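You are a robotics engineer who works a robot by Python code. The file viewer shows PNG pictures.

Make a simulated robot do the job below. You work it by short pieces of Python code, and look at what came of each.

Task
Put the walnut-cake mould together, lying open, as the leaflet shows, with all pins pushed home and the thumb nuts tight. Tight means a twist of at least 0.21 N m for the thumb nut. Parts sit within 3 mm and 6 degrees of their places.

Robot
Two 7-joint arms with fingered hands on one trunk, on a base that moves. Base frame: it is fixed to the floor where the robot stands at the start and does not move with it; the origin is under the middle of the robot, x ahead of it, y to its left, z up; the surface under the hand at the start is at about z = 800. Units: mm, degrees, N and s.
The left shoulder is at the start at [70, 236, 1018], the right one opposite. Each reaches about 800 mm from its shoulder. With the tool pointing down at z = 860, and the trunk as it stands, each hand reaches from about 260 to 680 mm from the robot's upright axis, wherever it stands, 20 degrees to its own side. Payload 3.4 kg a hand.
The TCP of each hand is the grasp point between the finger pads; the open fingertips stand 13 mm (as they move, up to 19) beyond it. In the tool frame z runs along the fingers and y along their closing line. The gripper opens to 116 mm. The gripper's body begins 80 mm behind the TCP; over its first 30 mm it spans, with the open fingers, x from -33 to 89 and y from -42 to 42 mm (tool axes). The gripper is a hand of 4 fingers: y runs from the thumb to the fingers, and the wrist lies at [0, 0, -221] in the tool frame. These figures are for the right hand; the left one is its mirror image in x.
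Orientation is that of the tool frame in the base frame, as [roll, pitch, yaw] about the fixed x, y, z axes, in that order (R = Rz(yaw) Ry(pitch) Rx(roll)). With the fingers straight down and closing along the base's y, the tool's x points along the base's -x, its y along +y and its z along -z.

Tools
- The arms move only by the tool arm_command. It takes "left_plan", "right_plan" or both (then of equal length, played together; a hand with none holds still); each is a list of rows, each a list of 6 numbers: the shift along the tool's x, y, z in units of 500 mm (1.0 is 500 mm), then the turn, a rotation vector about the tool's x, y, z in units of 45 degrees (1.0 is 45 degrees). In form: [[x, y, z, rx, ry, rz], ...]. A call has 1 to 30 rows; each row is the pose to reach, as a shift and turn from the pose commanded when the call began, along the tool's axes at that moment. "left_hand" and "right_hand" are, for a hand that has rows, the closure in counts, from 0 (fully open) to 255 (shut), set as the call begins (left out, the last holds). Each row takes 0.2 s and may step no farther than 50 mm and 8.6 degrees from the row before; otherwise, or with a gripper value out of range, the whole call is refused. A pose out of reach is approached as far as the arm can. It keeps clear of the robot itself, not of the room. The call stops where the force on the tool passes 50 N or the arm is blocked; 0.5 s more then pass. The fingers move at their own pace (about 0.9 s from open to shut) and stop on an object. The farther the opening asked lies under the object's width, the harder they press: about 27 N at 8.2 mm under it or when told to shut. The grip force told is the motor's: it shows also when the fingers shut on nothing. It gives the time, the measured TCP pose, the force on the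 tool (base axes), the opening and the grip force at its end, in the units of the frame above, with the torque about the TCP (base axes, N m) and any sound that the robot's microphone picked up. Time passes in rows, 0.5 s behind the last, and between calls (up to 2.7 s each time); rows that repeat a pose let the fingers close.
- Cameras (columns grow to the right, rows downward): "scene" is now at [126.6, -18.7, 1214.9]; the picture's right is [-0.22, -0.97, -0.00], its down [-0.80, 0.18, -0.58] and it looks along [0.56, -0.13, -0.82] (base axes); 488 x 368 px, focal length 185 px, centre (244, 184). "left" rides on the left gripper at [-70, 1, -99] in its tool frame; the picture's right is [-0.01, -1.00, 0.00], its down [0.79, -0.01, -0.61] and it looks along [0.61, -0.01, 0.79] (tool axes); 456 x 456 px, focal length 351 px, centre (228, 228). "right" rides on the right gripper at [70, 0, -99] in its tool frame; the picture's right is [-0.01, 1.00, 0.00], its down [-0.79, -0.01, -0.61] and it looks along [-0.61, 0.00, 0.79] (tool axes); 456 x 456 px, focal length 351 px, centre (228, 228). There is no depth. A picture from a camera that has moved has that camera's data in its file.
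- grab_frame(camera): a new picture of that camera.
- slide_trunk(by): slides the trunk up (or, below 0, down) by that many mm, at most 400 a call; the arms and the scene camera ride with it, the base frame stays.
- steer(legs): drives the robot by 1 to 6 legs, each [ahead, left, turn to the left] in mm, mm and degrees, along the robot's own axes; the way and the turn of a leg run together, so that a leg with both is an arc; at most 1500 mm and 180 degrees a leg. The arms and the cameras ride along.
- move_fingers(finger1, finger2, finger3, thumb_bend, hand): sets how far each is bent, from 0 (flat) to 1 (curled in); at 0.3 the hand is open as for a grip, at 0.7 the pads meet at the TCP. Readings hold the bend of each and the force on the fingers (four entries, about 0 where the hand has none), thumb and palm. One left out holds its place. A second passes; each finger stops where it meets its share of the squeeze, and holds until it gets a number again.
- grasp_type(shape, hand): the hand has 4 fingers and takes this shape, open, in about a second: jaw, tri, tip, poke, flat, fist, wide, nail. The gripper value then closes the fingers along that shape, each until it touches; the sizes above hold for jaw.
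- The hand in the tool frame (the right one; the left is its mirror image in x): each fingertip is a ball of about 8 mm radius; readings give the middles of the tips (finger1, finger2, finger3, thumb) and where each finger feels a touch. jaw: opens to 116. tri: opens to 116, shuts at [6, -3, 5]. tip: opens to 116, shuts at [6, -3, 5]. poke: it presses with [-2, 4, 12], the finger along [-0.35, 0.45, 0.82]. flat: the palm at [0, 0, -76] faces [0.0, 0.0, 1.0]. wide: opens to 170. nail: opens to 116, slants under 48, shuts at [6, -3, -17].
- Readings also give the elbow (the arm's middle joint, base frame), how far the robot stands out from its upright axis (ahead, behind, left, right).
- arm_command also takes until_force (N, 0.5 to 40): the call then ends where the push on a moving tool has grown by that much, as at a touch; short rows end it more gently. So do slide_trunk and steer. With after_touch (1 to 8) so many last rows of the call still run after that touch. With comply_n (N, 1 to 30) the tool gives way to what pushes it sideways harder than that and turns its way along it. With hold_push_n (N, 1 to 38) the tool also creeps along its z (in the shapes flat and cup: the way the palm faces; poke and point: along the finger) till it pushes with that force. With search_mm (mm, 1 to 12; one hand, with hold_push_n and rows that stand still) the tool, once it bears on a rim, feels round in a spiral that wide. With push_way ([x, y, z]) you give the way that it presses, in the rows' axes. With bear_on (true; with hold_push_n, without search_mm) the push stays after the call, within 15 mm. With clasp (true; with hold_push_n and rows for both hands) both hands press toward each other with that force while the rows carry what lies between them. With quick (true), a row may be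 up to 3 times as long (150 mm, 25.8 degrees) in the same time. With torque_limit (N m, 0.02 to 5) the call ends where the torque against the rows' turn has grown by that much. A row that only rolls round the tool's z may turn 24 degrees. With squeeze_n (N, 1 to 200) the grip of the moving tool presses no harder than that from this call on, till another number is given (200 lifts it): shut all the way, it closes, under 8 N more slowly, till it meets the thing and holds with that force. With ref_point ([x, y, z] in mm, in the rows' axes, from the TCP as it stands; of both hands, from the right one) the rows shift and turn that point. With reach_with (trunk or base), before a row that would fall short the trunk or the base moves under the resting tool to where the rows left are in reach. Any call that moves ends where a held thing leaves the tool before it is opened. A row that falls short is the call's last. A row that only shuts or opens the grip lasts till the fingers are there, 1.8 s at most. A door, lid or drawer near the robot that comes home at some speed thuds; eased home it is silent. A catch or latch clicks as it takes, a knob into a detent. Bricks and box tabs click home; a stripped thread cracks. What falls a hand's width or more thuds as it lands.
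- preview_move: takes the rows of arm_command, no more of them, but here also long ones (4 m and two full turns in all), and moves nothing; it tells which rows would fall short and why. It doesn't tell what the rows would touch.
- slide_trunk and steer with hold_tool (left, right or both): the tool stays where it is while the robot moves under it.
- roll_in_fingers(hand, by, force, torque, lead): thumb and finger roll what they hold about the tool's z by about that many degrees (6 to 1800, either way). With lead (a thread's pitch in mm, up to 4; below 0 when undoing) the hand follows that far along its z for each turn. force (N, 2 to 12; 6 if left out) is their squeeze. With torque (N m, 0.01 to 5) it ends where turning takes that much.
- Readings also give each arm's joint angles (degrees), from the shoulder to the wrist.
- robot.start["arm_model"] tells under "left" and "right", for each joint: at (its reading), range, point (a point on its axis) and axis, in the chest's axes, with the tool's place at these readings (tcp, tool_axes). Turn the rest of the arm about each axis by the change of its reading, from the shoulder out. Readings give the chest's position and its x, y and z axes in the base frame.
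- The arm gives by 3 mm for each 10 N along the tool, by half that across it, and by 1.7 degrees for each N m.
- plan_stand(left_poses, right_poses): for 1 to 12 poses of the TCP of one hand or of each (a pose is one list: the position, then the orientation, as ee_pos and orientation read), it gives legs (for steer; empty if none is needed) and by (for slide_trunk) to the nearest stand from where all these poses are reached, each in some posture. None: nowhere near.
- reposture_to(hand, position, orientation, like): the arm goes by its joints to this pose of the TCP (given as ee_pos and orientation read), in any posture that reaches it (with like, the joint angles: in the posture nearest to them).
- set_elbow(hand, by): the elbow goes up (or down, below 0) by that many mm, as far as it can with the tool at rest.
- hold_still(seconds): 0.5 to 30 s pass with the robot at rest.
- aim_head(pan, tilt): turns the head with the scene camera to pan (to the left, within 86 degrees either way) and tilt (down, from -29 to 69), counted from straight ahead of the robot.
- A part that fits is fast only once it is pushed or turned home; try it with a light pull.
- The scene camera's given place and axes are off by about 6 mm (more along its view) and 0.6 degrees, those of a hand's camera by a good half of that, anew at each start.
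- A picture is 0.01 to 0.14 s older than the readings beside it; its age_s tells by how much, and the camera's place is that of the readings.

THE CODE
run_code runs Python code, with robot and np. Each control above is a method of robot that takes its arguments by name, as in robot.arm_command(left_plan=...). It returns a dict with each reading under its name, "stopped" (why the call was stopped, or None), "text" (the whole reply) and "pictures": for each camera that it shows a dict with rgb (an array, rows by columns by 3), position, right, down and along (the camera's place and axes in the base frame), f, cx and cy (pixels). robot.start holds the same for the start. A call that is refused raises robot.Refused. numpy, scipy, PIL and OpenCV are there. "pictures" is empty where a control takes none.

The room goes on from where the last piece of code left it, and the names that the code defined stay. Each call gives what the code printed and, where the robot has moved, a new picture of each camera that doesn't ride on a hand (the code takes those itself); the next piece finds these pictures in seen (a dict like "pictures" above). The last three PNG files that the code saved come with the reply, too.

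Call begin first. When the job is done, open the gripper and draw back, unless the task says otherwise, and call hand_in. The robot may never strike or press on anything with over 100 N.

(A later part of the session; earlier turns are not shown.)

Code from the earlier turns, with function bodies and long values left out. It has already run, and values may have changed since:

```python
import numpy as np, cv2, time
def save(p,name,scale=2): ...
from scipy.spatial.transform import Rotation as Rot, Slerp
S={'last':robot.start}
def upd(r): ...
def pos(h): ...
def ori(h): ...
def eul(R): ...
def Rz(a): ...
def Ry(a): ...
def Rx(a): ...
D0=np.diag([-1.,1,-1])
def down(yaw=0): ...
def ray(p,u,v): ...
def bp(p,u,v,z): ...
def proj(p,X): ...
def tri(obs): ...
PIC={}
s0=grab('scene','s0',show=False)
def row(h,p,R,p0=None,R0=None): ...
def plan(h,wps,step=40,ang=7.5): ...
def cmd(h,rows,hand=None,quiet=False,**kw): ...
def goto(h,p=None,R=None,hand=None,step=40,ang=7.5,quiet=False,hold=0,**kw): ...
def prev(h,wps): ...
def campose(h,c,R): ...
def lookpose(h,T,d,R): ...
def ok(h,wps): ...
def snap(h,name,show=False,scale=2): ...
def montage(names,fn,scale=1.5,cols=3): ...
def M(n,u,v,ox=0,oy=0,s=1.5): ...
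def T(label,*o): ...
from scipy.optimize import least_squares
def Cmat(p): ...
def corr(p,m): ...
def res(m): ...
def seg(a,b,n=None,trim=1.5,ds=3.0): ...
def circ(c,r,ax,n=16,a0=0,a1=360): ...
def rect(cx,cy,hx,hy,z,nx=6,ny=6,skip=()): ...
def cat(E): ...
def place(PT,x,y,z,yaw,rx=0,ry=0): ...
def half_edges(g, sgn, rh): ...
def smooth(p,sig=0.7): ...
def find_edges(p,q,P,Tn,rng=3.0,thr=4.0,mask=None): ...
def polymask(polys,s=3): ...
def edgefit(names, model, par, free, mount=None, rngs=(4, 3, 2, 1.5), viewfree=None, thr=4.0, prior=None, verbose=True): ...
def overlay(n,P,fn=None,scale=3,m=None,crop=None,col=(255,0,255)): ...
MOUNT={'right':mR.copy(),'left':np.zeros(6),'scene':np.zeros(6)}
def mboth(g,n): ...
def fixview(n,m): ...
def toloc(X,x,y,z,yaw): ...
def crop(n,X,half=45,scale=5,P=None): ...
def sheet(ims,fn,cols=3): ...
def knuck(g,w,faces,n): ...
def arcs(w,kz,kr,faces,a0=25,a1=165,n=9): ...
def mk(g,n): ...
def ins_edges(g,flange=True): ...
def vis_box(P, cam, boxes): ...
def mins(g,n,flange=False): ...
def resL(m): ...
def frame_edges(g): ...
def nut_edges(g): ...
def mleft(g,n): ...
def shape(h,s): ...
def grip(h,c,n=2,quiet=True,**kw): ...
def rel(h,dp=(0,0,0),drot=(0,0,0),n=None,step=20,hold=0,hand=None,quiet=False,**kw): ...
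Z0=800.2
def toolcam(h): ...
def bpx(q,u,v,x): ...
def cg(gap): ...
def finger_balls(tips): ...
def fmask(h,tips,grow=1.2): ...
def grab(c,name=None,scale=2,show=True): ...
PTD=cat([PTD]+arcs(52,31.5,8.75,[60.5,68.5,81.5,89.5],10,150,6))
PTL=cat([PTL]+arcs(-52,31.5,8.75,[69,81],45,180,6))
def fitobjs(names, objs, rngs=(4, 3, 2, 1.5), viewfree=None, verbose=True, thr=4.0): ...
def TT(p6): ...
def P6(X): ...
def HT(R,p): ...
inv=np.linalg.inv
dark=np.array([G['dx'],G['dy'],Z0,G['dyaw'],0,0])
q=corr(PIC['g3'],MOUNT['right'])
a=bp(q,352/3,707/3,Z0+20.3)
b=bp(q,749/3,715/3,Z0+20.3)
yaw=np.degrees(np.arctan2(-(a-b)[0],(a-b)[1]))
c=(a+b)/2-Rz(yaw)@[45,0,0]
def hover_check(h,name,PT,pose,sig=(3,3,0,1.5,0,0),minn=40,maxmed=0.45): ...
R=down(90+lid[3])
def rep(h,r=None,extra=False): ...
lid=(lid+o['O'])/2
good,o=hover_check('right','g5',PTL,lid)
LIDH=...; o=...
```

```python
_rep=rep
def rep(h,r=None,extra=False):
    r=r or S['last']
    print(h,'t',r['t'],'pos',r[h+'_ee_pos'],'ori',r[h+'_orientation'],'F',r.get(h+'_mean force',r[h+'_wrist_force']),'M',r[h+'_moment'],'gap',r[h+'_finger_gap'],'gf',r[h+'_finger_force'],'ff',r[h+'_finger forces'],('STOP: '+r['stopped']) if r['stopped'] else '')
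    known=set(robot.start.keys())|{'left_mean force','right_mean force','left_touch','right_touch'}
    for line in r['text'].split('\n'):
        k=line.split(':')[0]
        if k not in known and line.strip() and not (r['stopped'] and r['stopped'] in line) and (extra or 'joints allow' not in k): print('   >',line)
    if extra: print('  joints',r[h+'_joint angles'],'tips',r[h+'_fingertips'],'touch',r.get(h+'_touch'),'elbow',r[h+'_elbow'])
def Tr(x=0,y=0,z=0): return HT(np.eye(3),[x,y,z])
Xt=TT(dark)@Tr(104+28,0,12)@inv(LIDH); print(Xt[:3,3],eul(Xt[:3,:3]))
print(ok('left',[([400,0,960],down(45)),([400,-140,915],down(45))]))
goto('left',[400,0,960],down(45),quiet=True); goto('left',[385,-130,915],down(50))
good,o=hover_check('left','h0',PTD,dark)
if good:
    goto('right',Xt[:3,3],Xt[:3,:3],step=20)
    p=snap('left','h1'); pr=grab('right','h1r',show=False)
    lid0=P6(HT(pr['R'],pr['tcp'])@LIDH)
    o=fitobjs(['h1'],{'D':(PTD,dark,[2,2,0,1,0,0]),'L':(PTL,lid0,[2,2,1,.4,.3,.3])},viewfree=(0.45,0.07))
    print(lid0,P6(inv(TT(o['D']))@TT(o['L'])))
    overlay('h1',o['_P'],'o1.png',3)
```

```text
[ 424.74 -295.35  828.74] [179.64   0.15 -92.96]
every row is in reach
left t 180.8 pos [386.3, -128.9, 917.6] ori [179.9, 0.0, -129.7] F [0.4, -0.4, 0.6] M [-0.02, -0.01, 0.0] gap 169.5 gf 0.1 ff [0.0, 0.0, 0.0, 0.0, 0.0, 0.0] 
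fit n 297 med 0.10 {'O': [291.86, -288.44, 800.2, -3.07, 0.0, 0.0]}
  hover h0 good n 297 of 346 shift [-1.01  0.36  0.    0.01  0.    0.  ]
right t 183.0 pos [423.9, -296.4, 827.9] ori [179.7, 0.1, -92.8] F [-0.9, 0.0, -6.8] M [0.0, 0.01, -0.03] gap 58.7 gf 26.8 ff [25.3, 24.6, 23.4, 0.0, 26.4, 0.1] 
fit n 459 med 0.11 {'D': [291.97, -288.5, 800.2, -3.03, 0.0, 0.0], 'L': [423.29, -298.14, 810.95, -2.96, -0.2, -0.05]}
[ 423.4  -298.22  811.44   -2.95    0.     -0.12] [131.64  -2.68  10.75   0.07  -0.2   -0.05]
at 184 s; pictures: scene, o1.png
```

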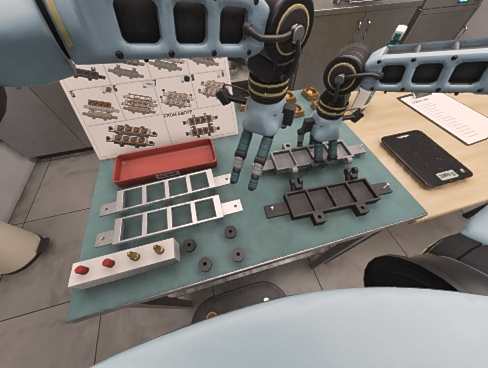

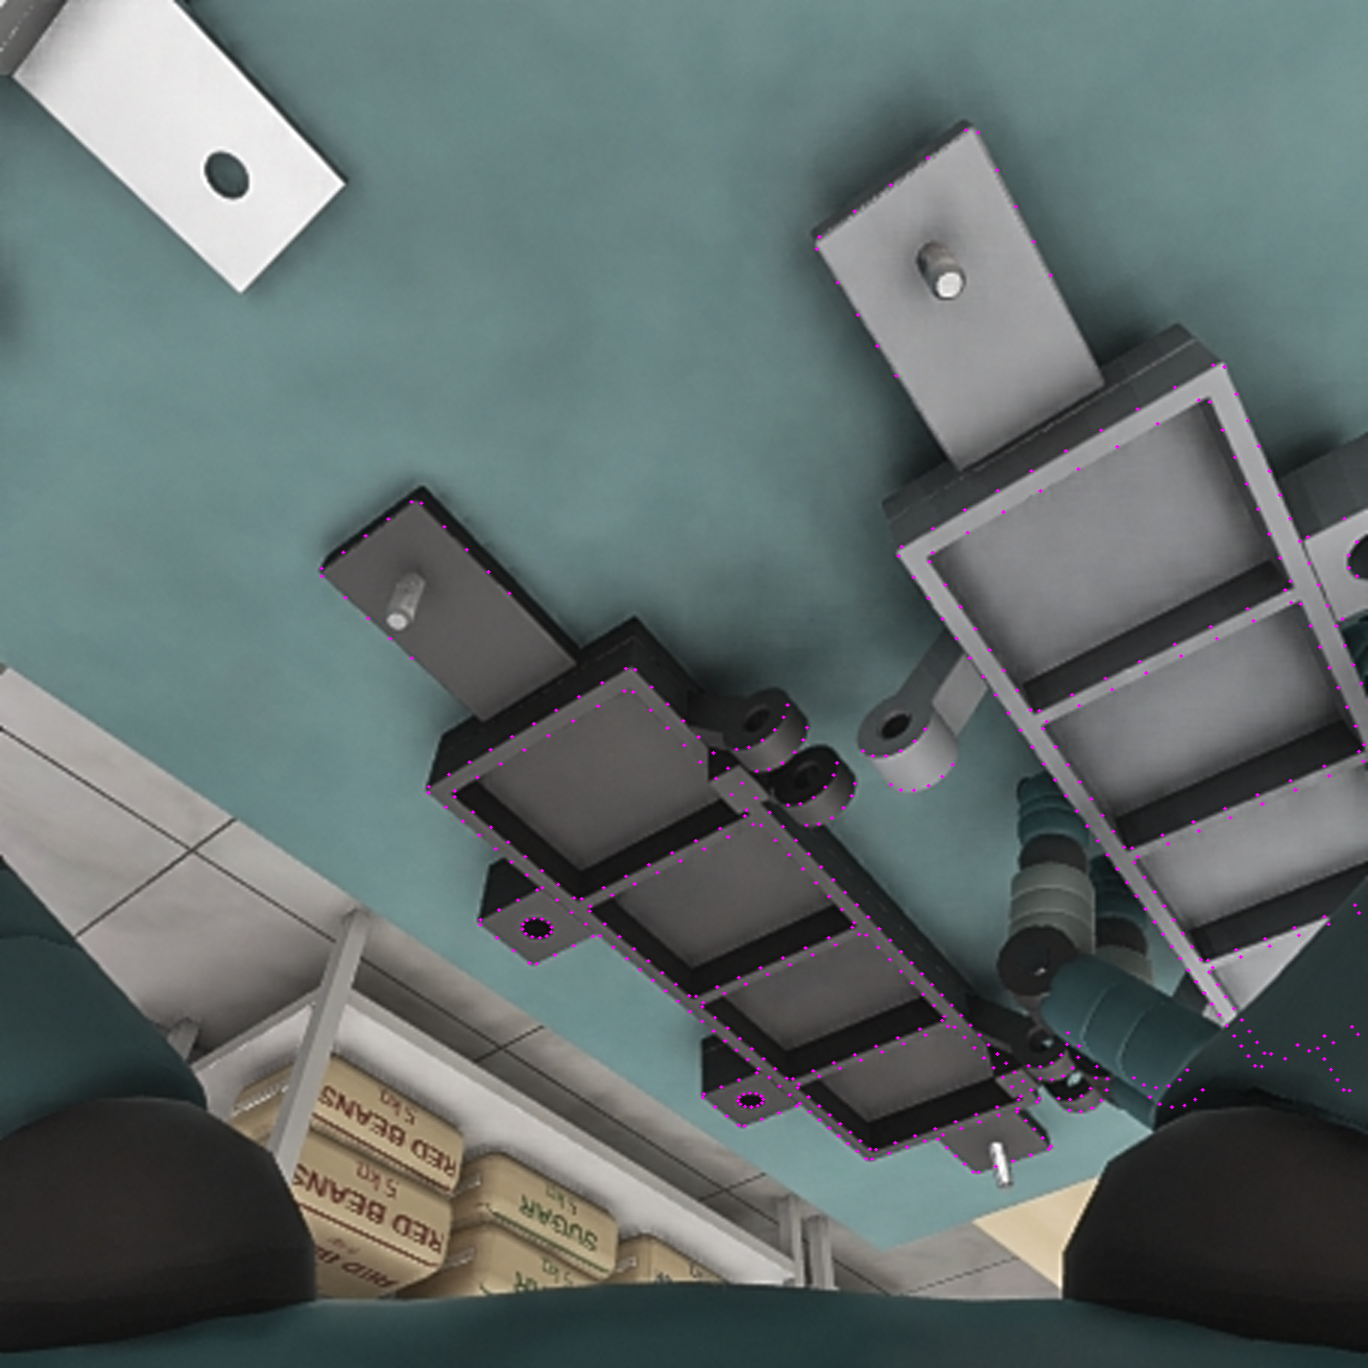

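```python
def move_obj(h,Xnow,Xwant,tcp,**kw):
    # shift the tool so that the held object goes from Xnow to Xwant (both base frame)
    D=Xwant@inv(Xnow); dp=(D@np.append(tcp,1))[:3]-tcp
    dr=Rot.from_matrix(D[:3,:3]).as_rotvec(degrees=True)
    return rel(h,dp,dr,**kw)
def meas_lid(name,guess):
    p=snap('left',name)
    o=fitobjs([name],{'D':(PTD,guess['D'],[2,2,0,1,0,0]),'L':(PTL,guess['L'],[2,2,1,.4,.3,.3])},viewfree=(0.45,0.07),verbose=False,rngs=(5,3,2,1.5))
    o['rel']=P6(inv(TT(o['D']))@TT(o['L'])); print(name,'rel',o['rel'],'dark',o['D'],'n',o['_n'],'med %.2f'%o['_med'])
    return o
for k in range(3):
    W=TT(o['D'])@Tr(124,0,2)
    move_obj('right',TT(o['L']),W,pos('right'),step=5,quiet=True)
    o=meas_lid('h2',{'D':o['D'],'L':P6(W)})
    if abs(o['rel'][1])<0.2 and abs(o['rel'][2]-2)<0.5 and abs(o['rel'][3])<0.1: break
rep('right')
overlay('h2',o['_P'],'o1.png',3)
```

```text
h2 rel [124.88   0.07   1.94   0.11  -0.2   -0.06] dark [ 291.82 -288.45  800.2    -3.05    0.      0.  ] n 504 med 0.10
h2 rel [123.66   0.09   1.11   0.11  -0.17  -0.07] dark [ 291.87 -288.46  800.2    -3.05    0.      0.  ] n 508 med 0.10
h2 rel [124.49   0.69   2.97  -0.31   0.29   0.07] dark [ 291.87 -288.52  800.2    -3.04    0.      0.  ] n 501 med 0.11
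right t 187.9 pos [417.5, -294.2, 820.8] ori [179.8, 0.7, -93.2] F [-0.18, 0.24, -6.52] M [-0.03, 0.02, 0.01] gap 58.7 gf 26.3 ff [25.2, 24.6, 23.4, 0.0, 26.4, 0.0]
at 188 s; pictures: scene, o1.png
```

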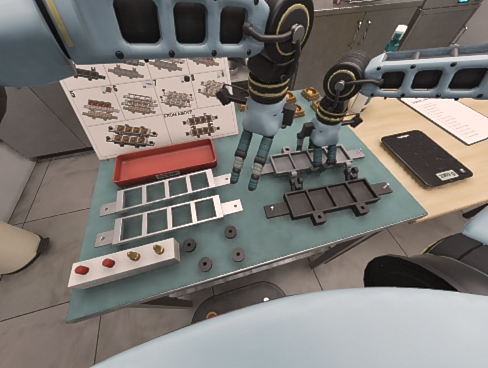

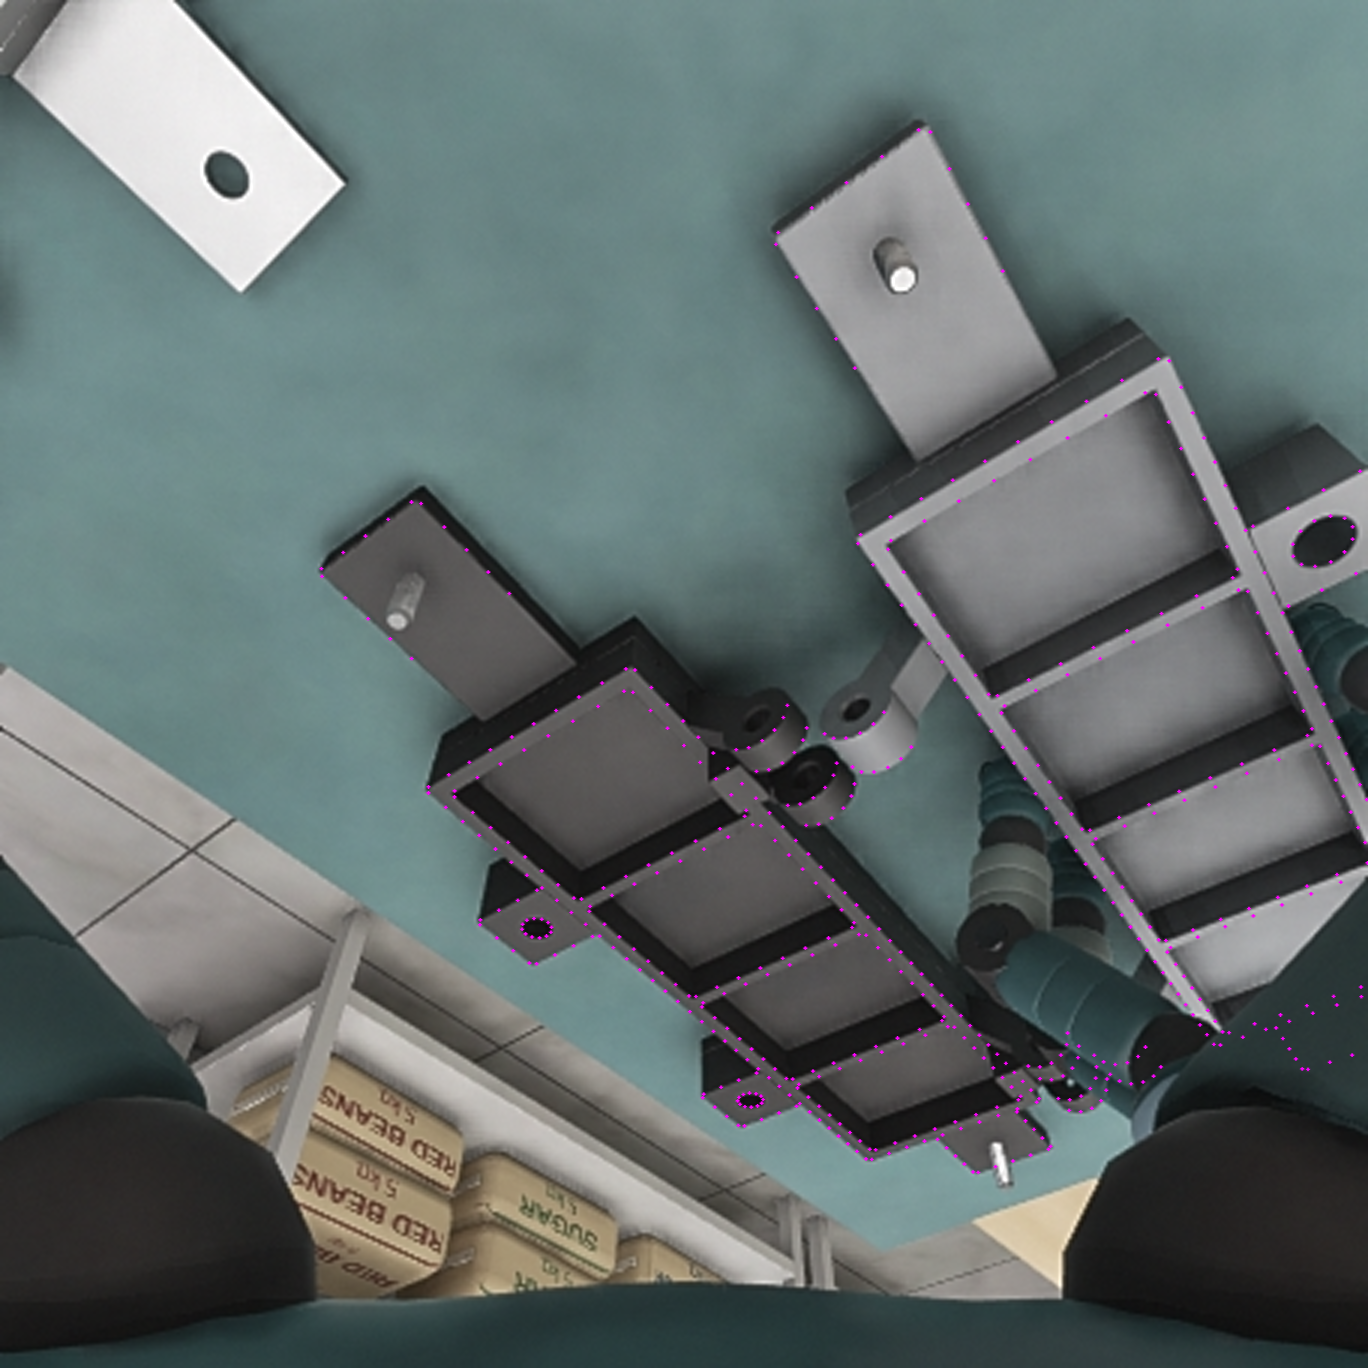

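```python
def step_lid(o,xw,zw,gr=0.5,gy=0.8,**kw):
    r=o['rel']; w=np.array([xw,r[1]*(1-gy),zw,r[3]*(1-gr),r[4]*(1-gr),r[5]*(1-gr)])
    W=TT(o['D'])@TT(w)
    rr=move_obj('right',TT(o['L']),W,pos('right'),step=2,quiet=True,**kw)
    o=meas_lid('h2',{'D':o['D'],'L':P6(W)}); print('   F',S['last']['right_mean force'],S['last']['right_moment'])
    return o
o=step_lid(o,122.5,2.2)
if abs(o['rel'][1])>0.3: o=step_lid(o,122,2.2,gr=0.3,gy=0.6)
if abs(o['rel'][1])<=0.35:
    o=step_lid(o,116,2,gr=0.3,gy=0.6,until_force=2.5)
overlay('h2',o['_P'],'o1.png',3)
```

```text
h2 rel [121.18   0.06   1.8   -0.29   0.55   0.19] dark [ 291.98 -288.43  800.2    -3.03    0.      0.  ] n 507 med 0.12
   F [-0.02, -0.03, -6.09] [-0.03, -0.01, 0.01]
h2 rel [116.17   0.29   1.23   0.2    0.13   0.42] dark [ 291.71 -288.37  800.2    -3.04    0.      0.  ] n 513 med 0.13
   F [0.0, -0.36, -6.32] [0.01, 0.03, 0.04]
at 191 s; pictures: scene, o1.png
```

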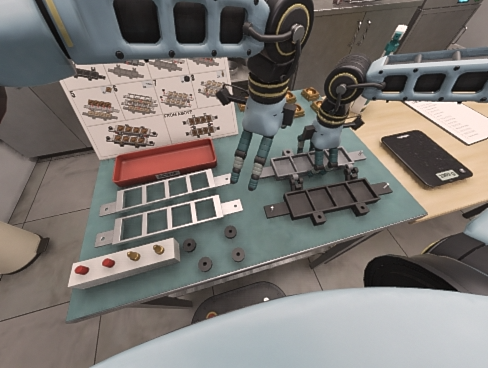

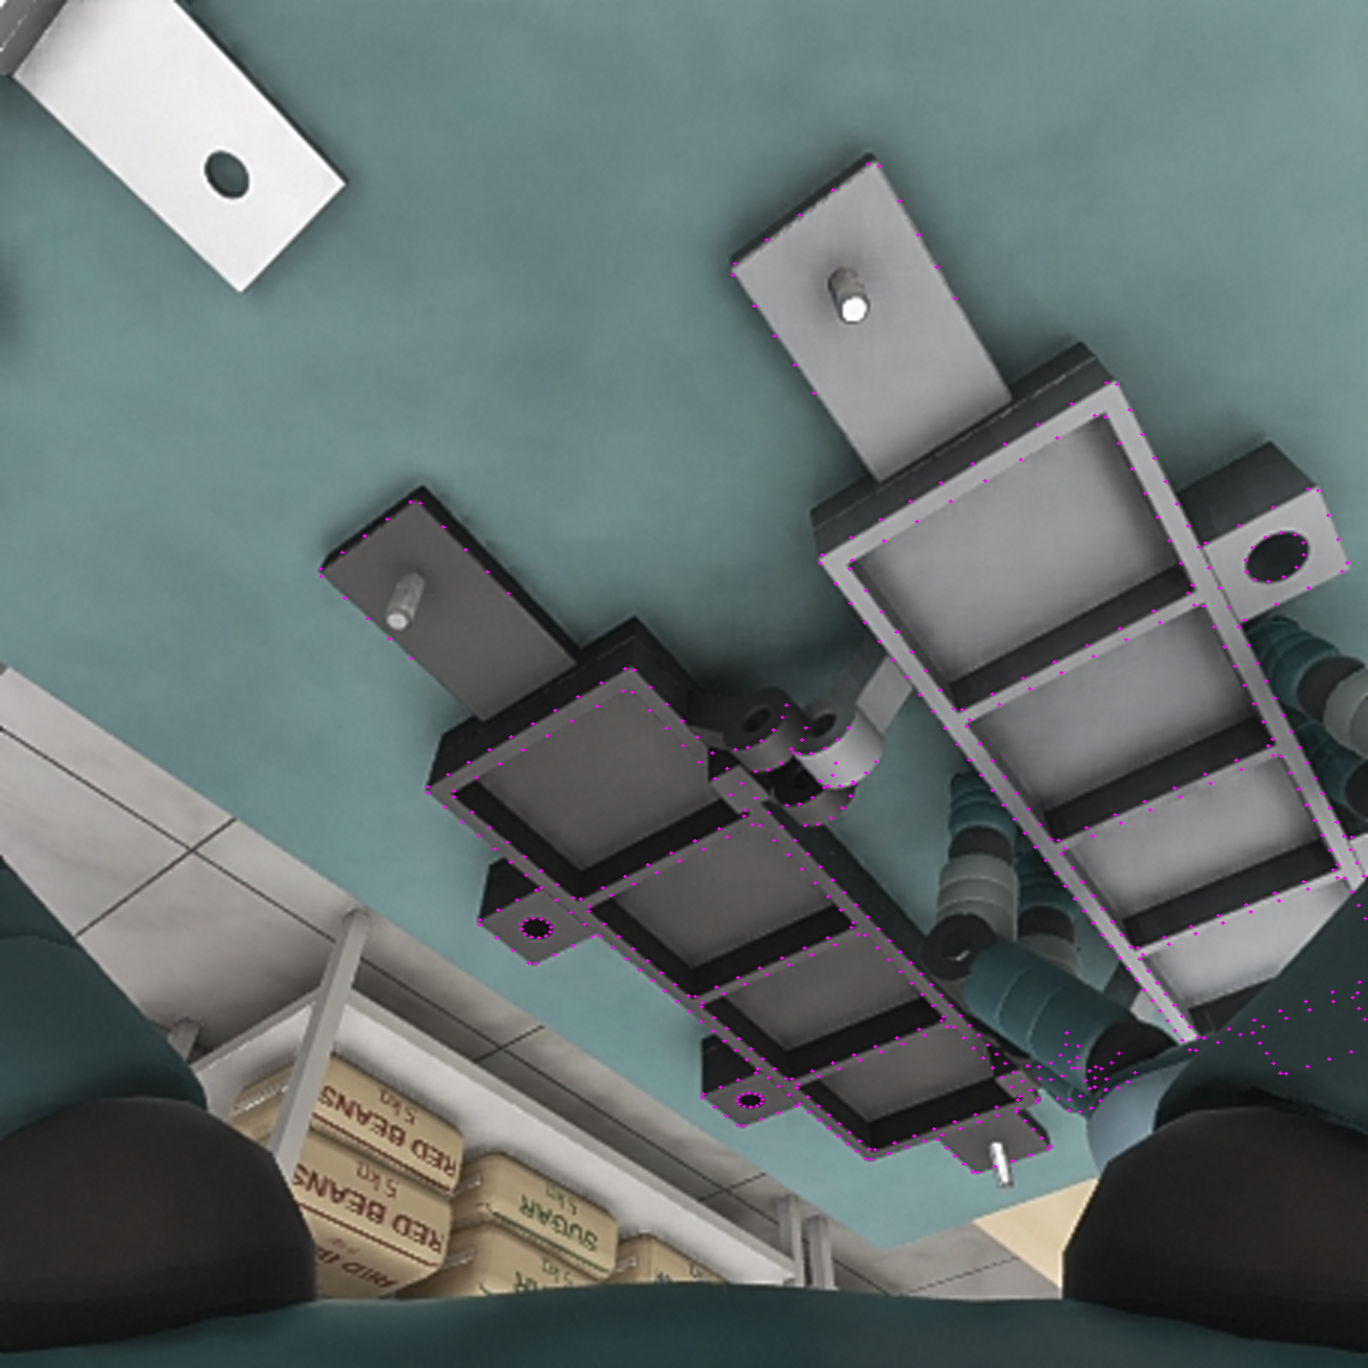

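```python
o=step_lid(o,107,1.3,gr=0.3,gy=0.5,until_force=2.5)
o=step_lid(o,104.2,1.0,gr=0.3,gy=0.5,until_force=2.5)
overlay('h2',o['_P'],'o1.png',3)
```

```text
h2 rel [106.52  -0.22   2.24   0.15   0.03   0.33] dark [ 291.86 -288.47  800.2    -3.07    0.      0.  ] n 492 med 0.13
   F [-0.22, 0.53, -6.2] [-0.02, 0.02, -0.03]
h2 rel [103.95  -0.45   0.24   0.06  -0.07   0.17] dark [ 291.78 -288.53  800.2    -3.06    0.      0.  ] n 483 med 0.11
   F [-0.22, 0.24, -6.01] [-0.02, 0.0, -0.03]
at 195 s; pictures: scene, o1.png
```

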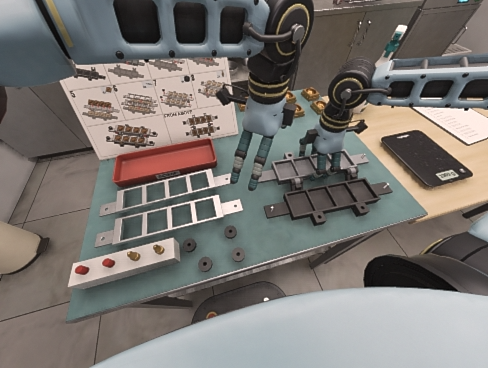

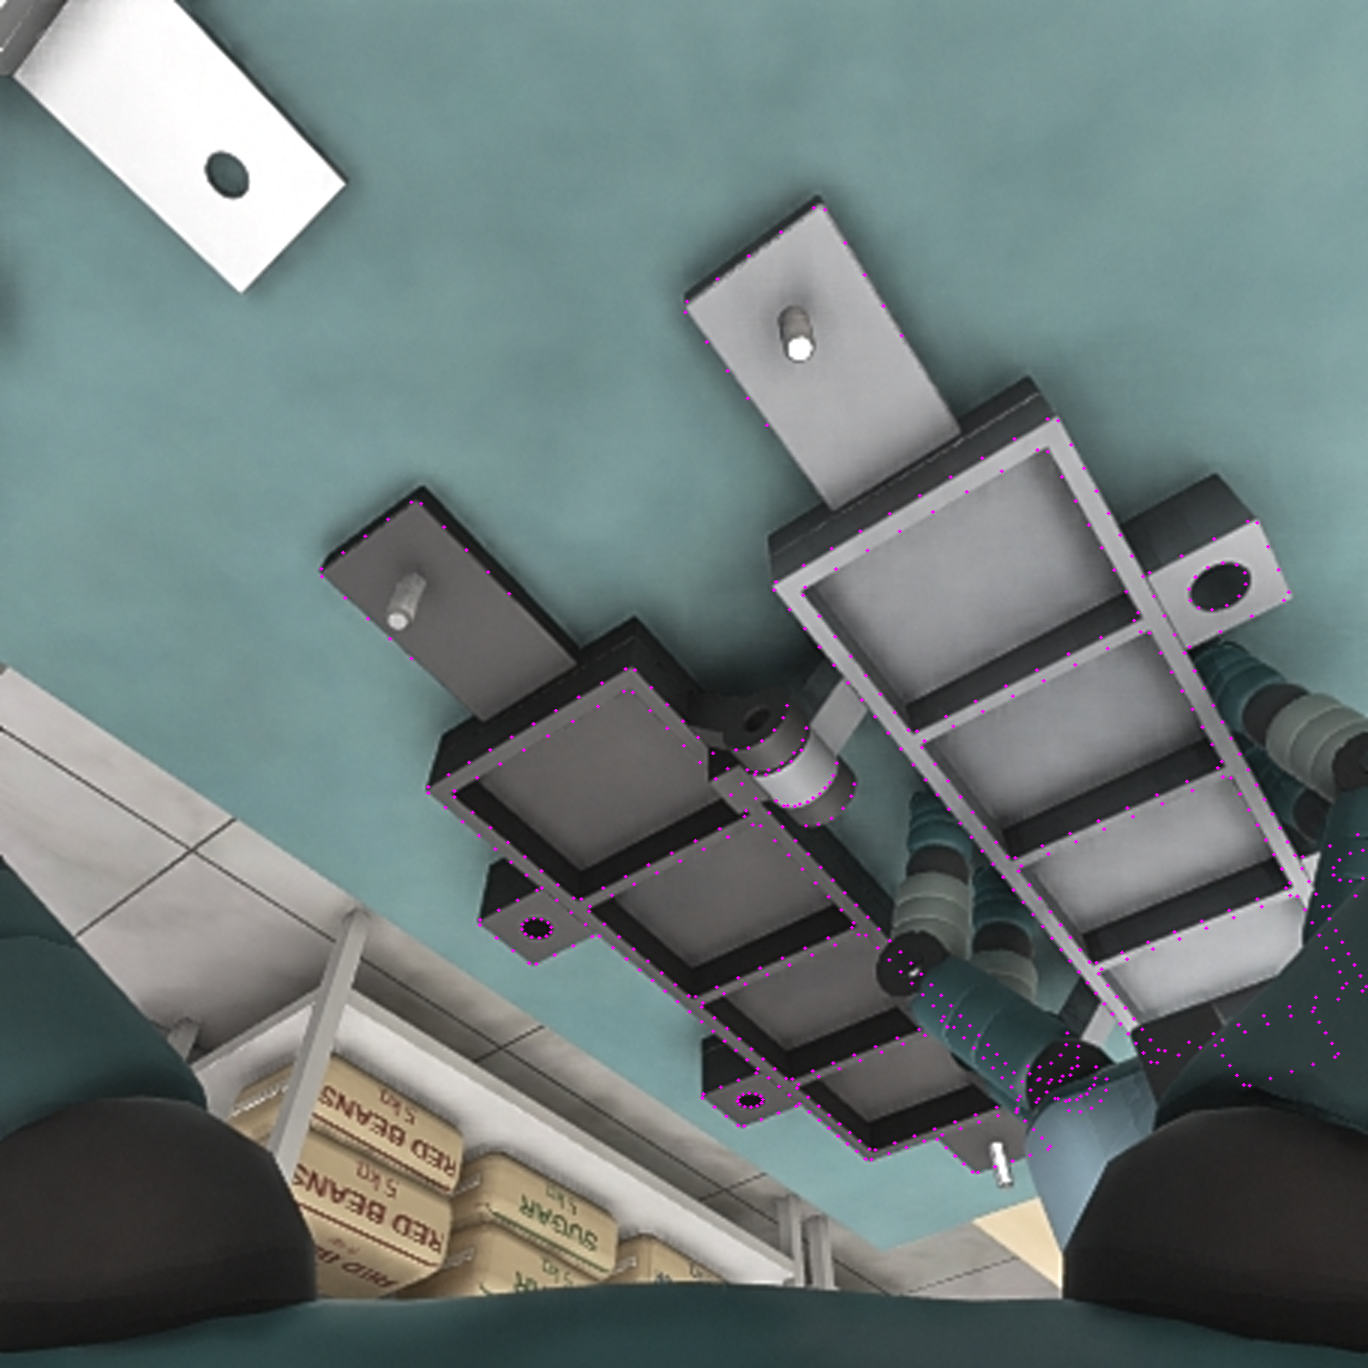

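```python
rel('right',[0,0,-1.5],n=4,hold=3)
o=meas_lid('h3',{'D':o['D'],'L':o['L']})
grip('right',cg(64),4,quiet=False)
grip('right',cg(78),4,quiet=False)
o=meas_lid('h3',{'D':o['D'],'L':o['L']})
rel('right',[0,0,70],step=10)
p=snap('right','h4r'); p=snap('left','h4')
o=fitobjs(['h4','h4r'],{'D':(PTD,o['D'],[2,2,0,1,0,0]),'L':(PTL,[*o['L'][:2],Z0,o['L'][3],0,0],[2,2,0,1,0,0])},viewfree=(0.45,0.07)); print(P6(inv(TT(o['D']))@TT(o['L'])))
overlay('h4',o['_P'],'o1.png',2); overlay('h4r',o['_P'],'o2.png',2)
```

```text
right t 196.3 pos [396.2, -293.0, 817.1] ori [179.7, 0.2, -92.8] F [-0.89, -0.65, -3.89] M [0.01, 0.03, -0.02] gap 58.8 gf 26.7 ff [25.3, 24.9, 23.7, 0.0, 25.2, 0.1] 
h3 rel [104.09  -0.36  -0.13   0.1   -0.07   0.33] dark [ 291.59 -288.42  800.2    -3.08    0.      0.  ] n 491 med 0.11
right t 198.1 pos [396.5, -292.1, 815.4] ori [179.8, 0.2, -92.8] F [-0.76, -1.01, -0.41] M [0.0, 0.0, 0.02] gap 64.1 gf 0.2 ff [0.5, 0.4, 0.3, 0.0, 0.3, 0.0] 
right t 199.3 pos [396.5, -292.2, 815.3] ori [179.8, 0.2, -92.8] F [0.13, 0.2, 0.2] M [0.0, 0.0, -0.01] gap 77.6 gf 0.1 ff [0.0, 0.0, 0.1, 0.0, 0.0, 0.0] 
h3 rel [104.12  -0.3   -0.2    0.09  -0.01   0.24] dark [ 291.64 -288.48  800.2    -3.08    0.      0.  ] n 491 med 0.12
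right t 201.8 pos [397.1, -293.9, 885.6] ori [180.0, 0.2, -92.8] F [0.0, 0.3, 0.0] M [-0.02, -0.02, 0.02] gap 77.6 gf 0.0 ff [0.0, 0.0, 0.0, 0.0, 0.0, 0.0] 
fit n 836 med 0.14 {'D': [292.56, -288.76, 800.2, -3.05, 0.0, 0.0], 'L': [396.53, -294.56, 800.2, -2.94, 0.0, 0.0]}
[104.13  -0.26   0.     0.11   0.     0.  ]
at 203 s; pictures: scene, o1.png, o2.png
```

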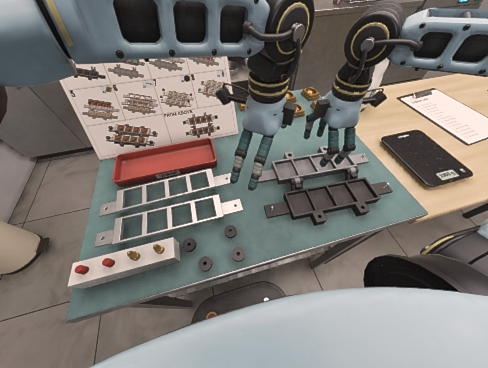

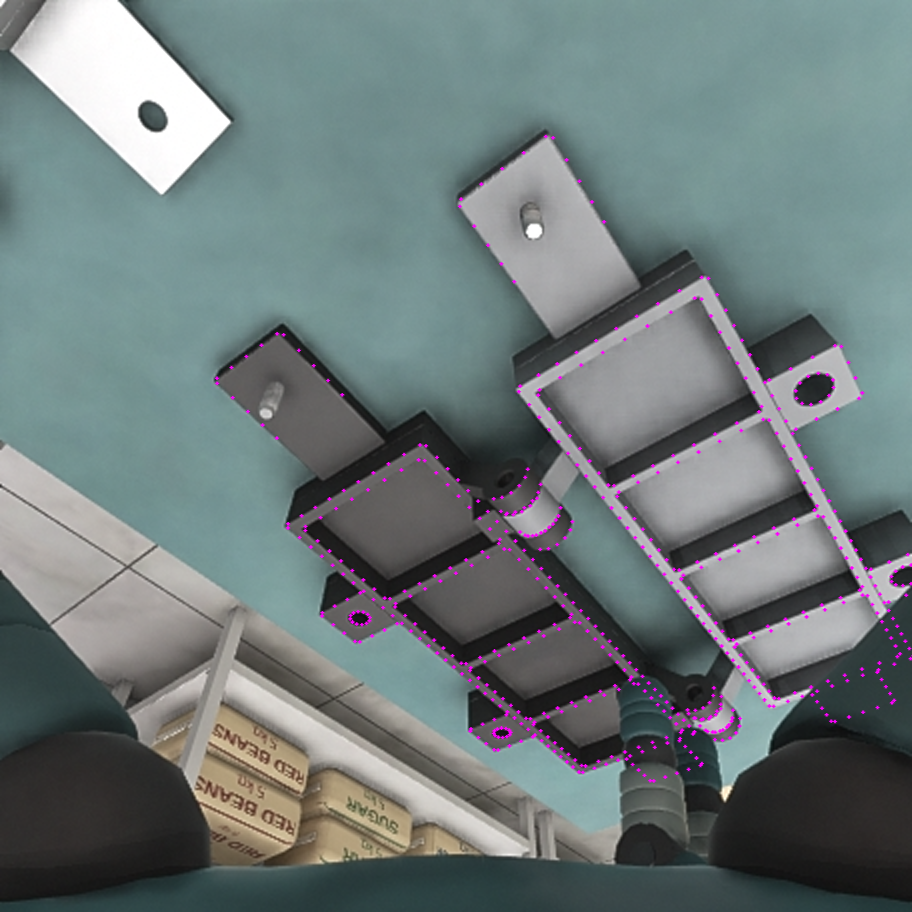

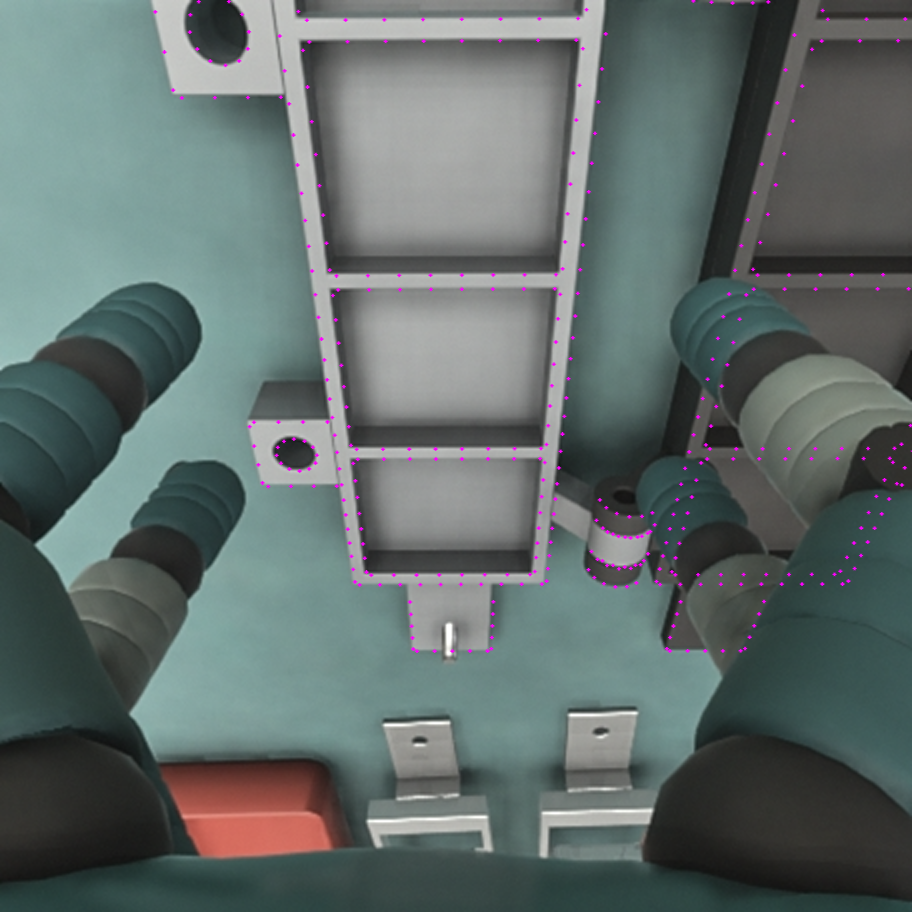

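```python
dark=o['D']; lid=o['L']
AM=robot.start['arm_model']
def fk(h,q):
    a=AM[h]; X=np.eye(4); pts=[]
    for i in range(7):
        p=np.array(a['point'][i]); ax=np.array(a['axis'][i]); ax=ax/np.linalg.norm(ax)
        pts.append((X@np.append(p,1))[:3])
        R=Rot.from_rotvec(ax*np.radians(q[i]-a['at'][i])).as_matrix(); X=X@HT(R,p-R@p)
    U,_,V=np.linalg.svd(np.array(a['tool_axes']).T)
    return X@HT(U@V,a['tcp']),np.array(pts)
for h in ('left','right'):
    X,pts=fk(h,S['last'][h+'_joint angles']); print(h,X[:3,3]+S['last']['chest position'],pos(h),eul(X[:3,:3]),eul(ori(h)),pts[3]+S['last']['chest position'],S['last'][h+'_elbow'])
def ik(h,p,R,chest=None,q0=None,tries=6):
    chest=np.array(S['last']['chest position'] if chest is None else chest,float); rg=np.array(AM[h]['range']); mid=rg.mean(1); hw=(rg[:,1]-rg[:,0])/2
    q0=np.array(S['last'][h+'_joint angles'] if q0 is None else q0,float); best=None; rs=np.random.RandomState(0)
    def f(q):
        X,_=fk(h,q); return np.concatenate([X[:3,3]+chest-p,3*Rot.from_matrix(R.T@X[:3,:3]).as_rotvec(degrees=True),1.0*((q-mid)/hw)**6,0.001*(q-q0)])
    for t in range(tries):
        qs=np.clip(q0+(0 if t==0 else rs.randn(7)*40),rg[:,0]+1,rg[:,1]-1)
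        s=least_squares(f,qs,bounds=(rg[:,0],rg[:,1]),max_nfev=80)
        if best is None or s.cost<best.cost-0.02: best=s
        if t==0 and s.cost<0.15: break
    q=best.x; return q.round(0),np.linalg.norm(best.fun[:6]).round(1),np.minimum(q-rg[:,0],rg[:,1]-q).min().round(0),(fk(h,q)[1][3]+chest).round(0)
sL=PIC['sL']; sR=PIC['sR']
for n,(u,v) in dict(bin=(490,250),wall1=(400,245),wall2=(610,160),wall3=(180,330),cab=(186,395)).items(): print(n,bp(sL,u/2,v/2,0))
for n,(u,v) in dict(shelf=(850,285)).items(): print(n,bp(sR,u/2,v/2,0))
for n,(u,v) in dict(basefront=(700,865),baseL=(578,960),baseR=(860,900)).items(): print(n,bp(s0,u/3,v/3,250))
for n,(u,v) in dict(legR=(955,818)).items(): print(n,bp(s0,u/3,v/3,0))
def cyl_sil(c0,c1,r,cam,n=5):
    c0=np.array(c0,float);c1=np.array(c1,float); a=(c1-c0)/np.linalg.norm(c1-c0); E=[]
    v=cam-c0; v=v-a*(v@a); L=np.linalg.norm(v); v/=L; w=np.cross(a,v); cs=r/L; sn=np.sqrt(1-cs*cs)
    for s in (-1,1):
        off=r*(cs*v+s*sn*w); E.append(seg(c0+off,c1+off,n,trim=0.0))
    return E
def mred(g,n):
    cam=PIC[n]['position']; E=[]
    for i in range(2):
        x,y=g['x%d'%i],g['y%d'%i]
        E+=cyl_sil([x,y,g['zb']+2],[x,y,g['zt']-2],g['r'],cam,5)
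        a=np.degrees(np.arctan2(cam[1]-y,cam[0]-x))
        E.append(circ([x,y,g['zt']],g['r']-g['c'],'z',6,a+130,a+250)); E.append(circ([x,y,g['zb']],g['r'],'z',6,a-50,a+70))
    return cat(E)
RP=dict(x0=263,y0=245.2,x1=262.5,y1=200.2,zb=838.7,zt=853.7,r=6,c=0.6)
RP=edgefit(['La*','Lb*','Ld*','Lh*','L1*'],mred,RP,[k for k in RP if k!='c'],rngs=(3,2,1.5))
sheet([crop(n,[263,222,848],half=60,scale=4,P=mred(RP,n)[0]) for n in ['La*','Lb*','Ld*','Lh*','L1*']]+[crop('Lb*',[263,132,853],half=60,scale=4)],'o1.png')
```

```text
left [ 384.73 -129.69  917.49] [ 386.7 -129.5  916.7] [-179.67    0.09 -129.87] [-179.8    0.  -129.8] [ 284.06  157.4  1170.15] [284.8, 158.1, 1170.0]
right [ 394.57 -292.39  887.96] [ 396.9 -293.8  885.5] [-179.84    0.09  -92.82] [179.9   0.2 -92.8] [ 150.27 -475.05 1127.75] [150.6, -477.2, 1129.6]
bin [ 756.93 1203.11    0.  ]
wall1 [ 410.1 1442.8    0. ]
wall2 [1692.02 1479.57    0.  ]
wall3 [-548.76 1436.5     0.  ]
cab [-570.73 1114.96    0.  ]
shelf [ -719.18 -1808.44     0.  ]
basefront [233.43   7.66 250.  ]
baseL [157.25 196.66 250.  ]
baseR [ 136.16 -213.76  250.  ]
legR [ 227.64 -498.93    0.  ]
fit: n 198 med 0.09 rms 0.18 {'x0': 262.77, 'y0': 245.22, 'x1': 262.81, 'y1': 200.24, 'zb': 839.02, 'zt': 856.12, 'r': 6.81}
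at 203 s; pictures: o1.png
```

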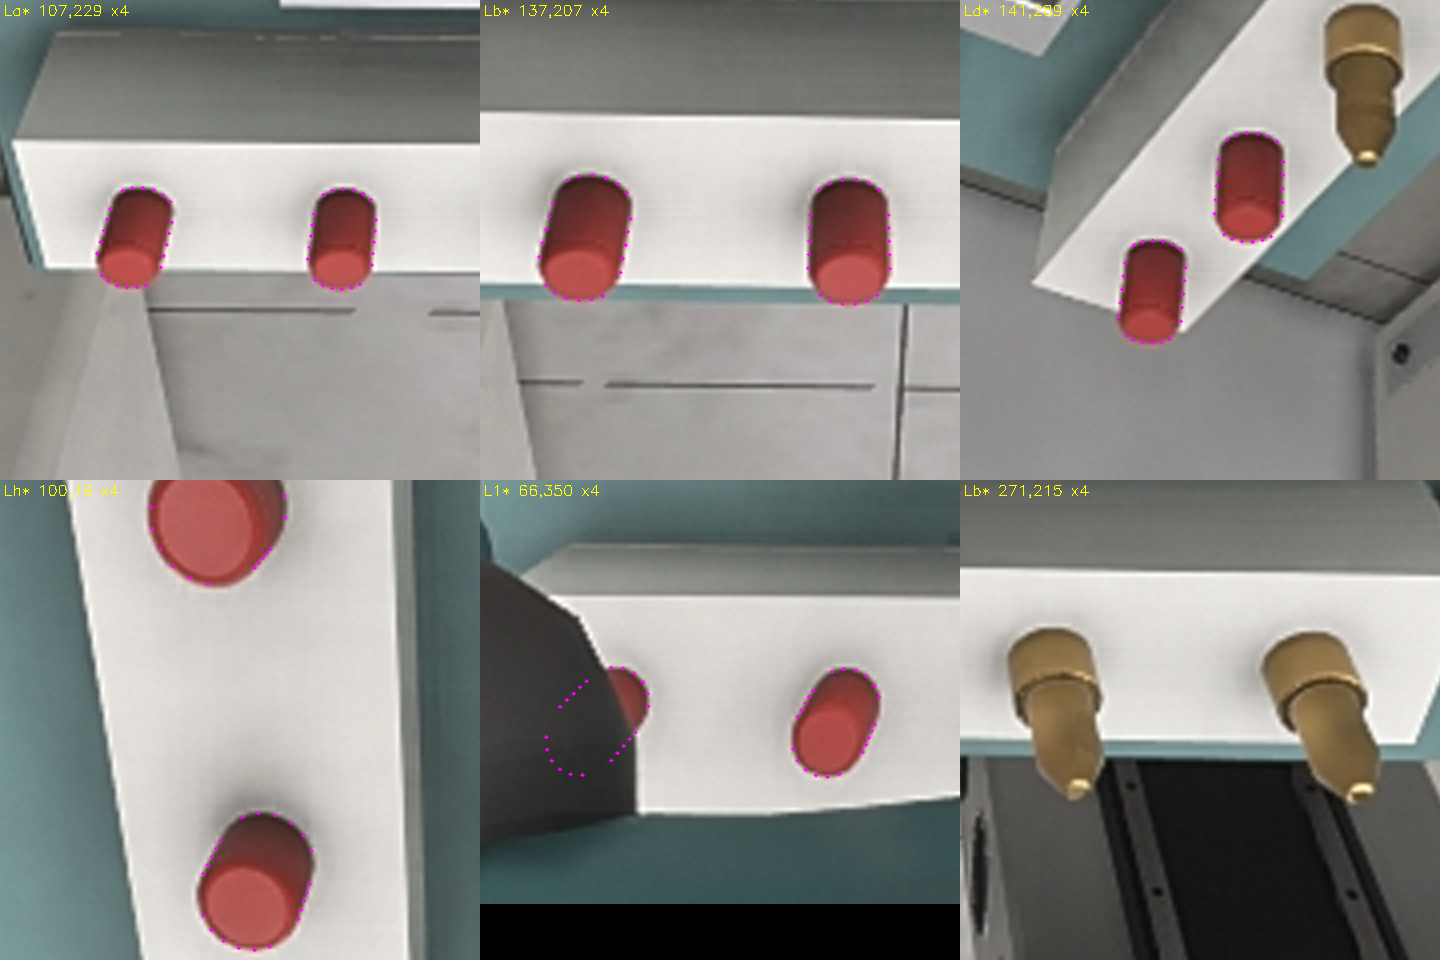

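```python
def pickR(az,al):  # left hand, camera on top; az = direction the fingers point to
    return Rz(az)@Ry(-al)@D0
def insR(side,al,yaw):  # side +1: left hinge (pin goes to -Y)
    # the pin points along (sin al,0,cos al) in the left tool frame
    return Rz(yaw)@Rz(90*side)@Ry(90-al)@D0
al=78; dT=np.array([np.sin(np.radians(al)),0,np.cos(np.radians(al))]); gT=np.array([19,0,5.])
print(pickR(-90,al)@dT,insR(1,al,-3)@dT,insR(-1,al,-3)@dT)
for base in ([-3,0],[-100,0],[-100,100],[-150,150],[-100,200]):
    ch=[base[0]+5,base[1],1018]
    for az in (-90,-70,-50):
        R=pickR(az,al)
        print(base,az,[ik('left',np.array([262.8,y,849])-R@gT,R,ch) for y in (245,200)])
for base in ([-3,0],[-100,-100],[-100,-290],[-100,-400]):
    ch=[base[0]+5,base[1],1018]
    for side in (1,-1):
        R=insR(side,al,-3); g=(TT(dark)@[52,side*120,31.5,1])[:3]
        print(base,side,ik('left',g-R@gT,R,ch))
```

```text
[-0.  0. -1.] [-0.05 -1.   -0.  ] [ 0.05  1.   -0.  ]
[-3, 0] -90 [(array([  9., 123., -53., 126.,  11.,  72., 130.]), np.float64(0.0), np.float64(18.0), array([  66.,  480., 1147.])), (array([ 15., 119., -54., 133.,   8.,  63., 136.]), np.float64(0.0), np.float64(11.0), array([  57.,  489., 1128.]))]
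[-3, 0] -70 [(array([ 117.,  146., -125.,  138.,  -42.,   74., -172.]), np.float64(0.0), np.float64(0.0), array([-114.,  409.,  906.])), (array([ 114.,  144., -130.,  144.,  -45.,   66., -172.]), np.float64(3.4), np.float64(0.0), array([-113.,  415.,  915.]))]
[-3, 0] -50 [(array([ 101.,  147., -119.,  144.,  -38.,   57., -172.]), np.float64(29.5), np.float64(0.0), array([-139.,  408.,  961.])), (array([ 110.,  147., -131.,  144.,  -44.,   57., -172.]), np.float64(43.4), np.float64(0.0), array([-128.,  405.,  924.]))]
[-100, 0] -90 [(array([-12., 109., -20., 109.,   8.,  71., 146.]), np.float64(0.1), np.float64(26.0), array([  15.,  500., 1088.])), (array([-17., 108., -12., 116.,   7.,  62., 148.]), np.float64(0.0), np.float64(24.0), array([  22.,  500., 1082.]))]
[-100, 0] -70 [(array([ 139.,  129., -141.,  125.,  -46.,   66., -165.]), np.float64(0.0), np.float64(6.0), array([-115.,  461.,  883.])), (array([ -11.,  128.,  -33.,  131., -134.,  -54.,  -64.]), np.float64(0.0), np.float64(13.0), array([  26.,  463., 1166.]))]
[-100, 0] -50 [(array([ 118.,  136., -131.,  140.,  -50.,   42., -162.]), np.float64(0.0), np.float64(4.0), array([-180.,  441.,  915.])), (array([ 116.,  130., -136.,  144.,  -50.,   32., -163.]), np.float64(6.9), np.float64(0.0), array([-161.,  461.,  930.]))]
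[-100, 100] -90 [(array([  -3.,   31.,   12.,  122.,  -68.,   89., -150.]), np.float64(0.0), np.float64(22.0), array([-13., 484., 786.])), (array([  -2.,   38.,    1.,  125.,  -68.,   76., -149.]), np.float64(0.0), np.float64(19.0), array([ -6., 505., 801.]))]
[-100, 100] -70 [(array([ -16.,  124.,  -23.,  138., -128.,  -43.,  -69.]), np.float64(0.0), np.float64(6.0), array([  37.,  570., 1150.])), (array([ -24.,  120.,   -9.,  141., -120.,  -32.,  -75.]), np.float64(0.0), np.float64(3.0), array([  53.,  578., 1126.]))]
[-100, 100] -50 [(array([ 120.,  116., -147.,  144.,  -41.,   19., -172.]), np.float64(23.6), np.float64(0.0), array([-106.,  591.,  945.])), (array([  94.,   92., -129.,  144., -121.,  -12.,  -88.]), np.float64(32.5), np.float64(0.0), array([ -15.,  612., 1000.]))]
[-150, 150] -90 [(array([  10.,   34.,   -5.,  114.,  -71.,   79., -149.]), np.float64(0.0), np.float64(23.0), array([ -9., 538., 798.])), (array([  18.,   43.,  -22.,  116.,  -66.,   63., -150.]), np.float64(0.0), np.float64(22.0), array([ 11., 567., 829.]))]
[-150, 150] -70 [(array([  -5.,   60.,   -8.,  131.,  -67.,   38., -145.]), np.float64(0.0), np.float64(13.0), array([-60., 621., 874.])), (array([  16.,   65.,  -33.,  133.,  -73.,   25., -136.]), np.float64(0.0), np.float64(11.0), array([-18., 628., 898.]))]
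[-150, 150] -50 [(array([  91.,   85., -119.,  144.,  -45.,  -11., -155.]), np.float64(5.5), np.float64(0.0), array([ -29.,  658., 1005.])), (array([ -13.,   26.,  -10.,  144., -127.,   47., -112.]), np.float64(6.2), np.float64(0.0), array([-105.,  504.,  770.]))]
[-100, 200] -90 [(array([   6.,   45.,  -16.,  127.,  -69.,   60., -147.]), np.float64(0.0), np.float64(17.0), array([ 22., 626., 824.])), (array([  14.,   43.,  -28.,  127.,  -75.,   54., -142.]), np.float64(0.0), np.float64(17.0), array([ 50., 615., 822.]))]
[-100, 200] -70 [(array([  -2.,   67.,  -21.,  143.,  -82.,   23., -131.]), np.float64(0.0), np.float64(1.0), array([ -4., 685., 901.])), (array([  26.,   65.,  -51.,  143., -113.,   17.,  -99.]), np.float64(0.0), np.float64(1.0), array([ 49., 675., 903.]))]
[-100, 200] -50 [(array([  -4.,   66.,  -31.,  144., -149.,    9.,  -72.]), np.float64(35.9), np.float64(0.0), array([-11., 680., 890.])), (array([ -23.,    9.,  -18.,  144., -132.,   49., -129.]), np.float64(31.0), np.float64(0.0), array([-106.,  473.,  757.]))]
[-3, 0] 1 (array([ 107.,   -3., -100.,   91.,  -72.,   68.,   87.]), np.float64(0.0), np.float64(20.0), array([ 330.,  194., 1095.]))
[-3, 0] -1 (array([ 91., -23., -90.,  70., -94.,  59., -89.]), np.float64(174.1), np.float64(0.0), array([ 310.,  104., 1021.]))
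[-100, -100] 1 (array([100.,  14., -97.,  89., -76.,  75.,  70.]), np.float64(0.0), np.float64(37.0), array([ 241.,  177., 1064.]))
[-100, -100] -1 (array([  94.,  -23.,  -90.,   58.,  -92.,   72., -102.]), np.float64(118.6), np.float64(0.0), array([ 213.,    4., 1034.]))
[-100, -290] 1 (array([101.,  49., -98., 108., -76.,  79.,  54.]), np.float64(0.0), np.float64(36.0), array([ 170.,  136., 1053.]))
[-100, -290] -1 (array([  95.,  -23.,  -90.,   50.,  -90.,  101., -111.]), np.float64(7.0), np.float64(0.0), array([ 212., -186., 1039.]))
[-100, -400] 1 (array([102.,  66., -99., 108., -75.,  83.,  38.]), np.float64(0.0), np.float64(32.0), array([ 109.,   75., 1042.]))
[-100, -400] -1 (array([ 111.,   -1., -108.,   80.,  -69.,   88., -108.]), np.float64(0.0), np.float64(22.0), array([ 231., -196., 1106.]))
at 203 s; pictures: none, as the robot has not moved
```

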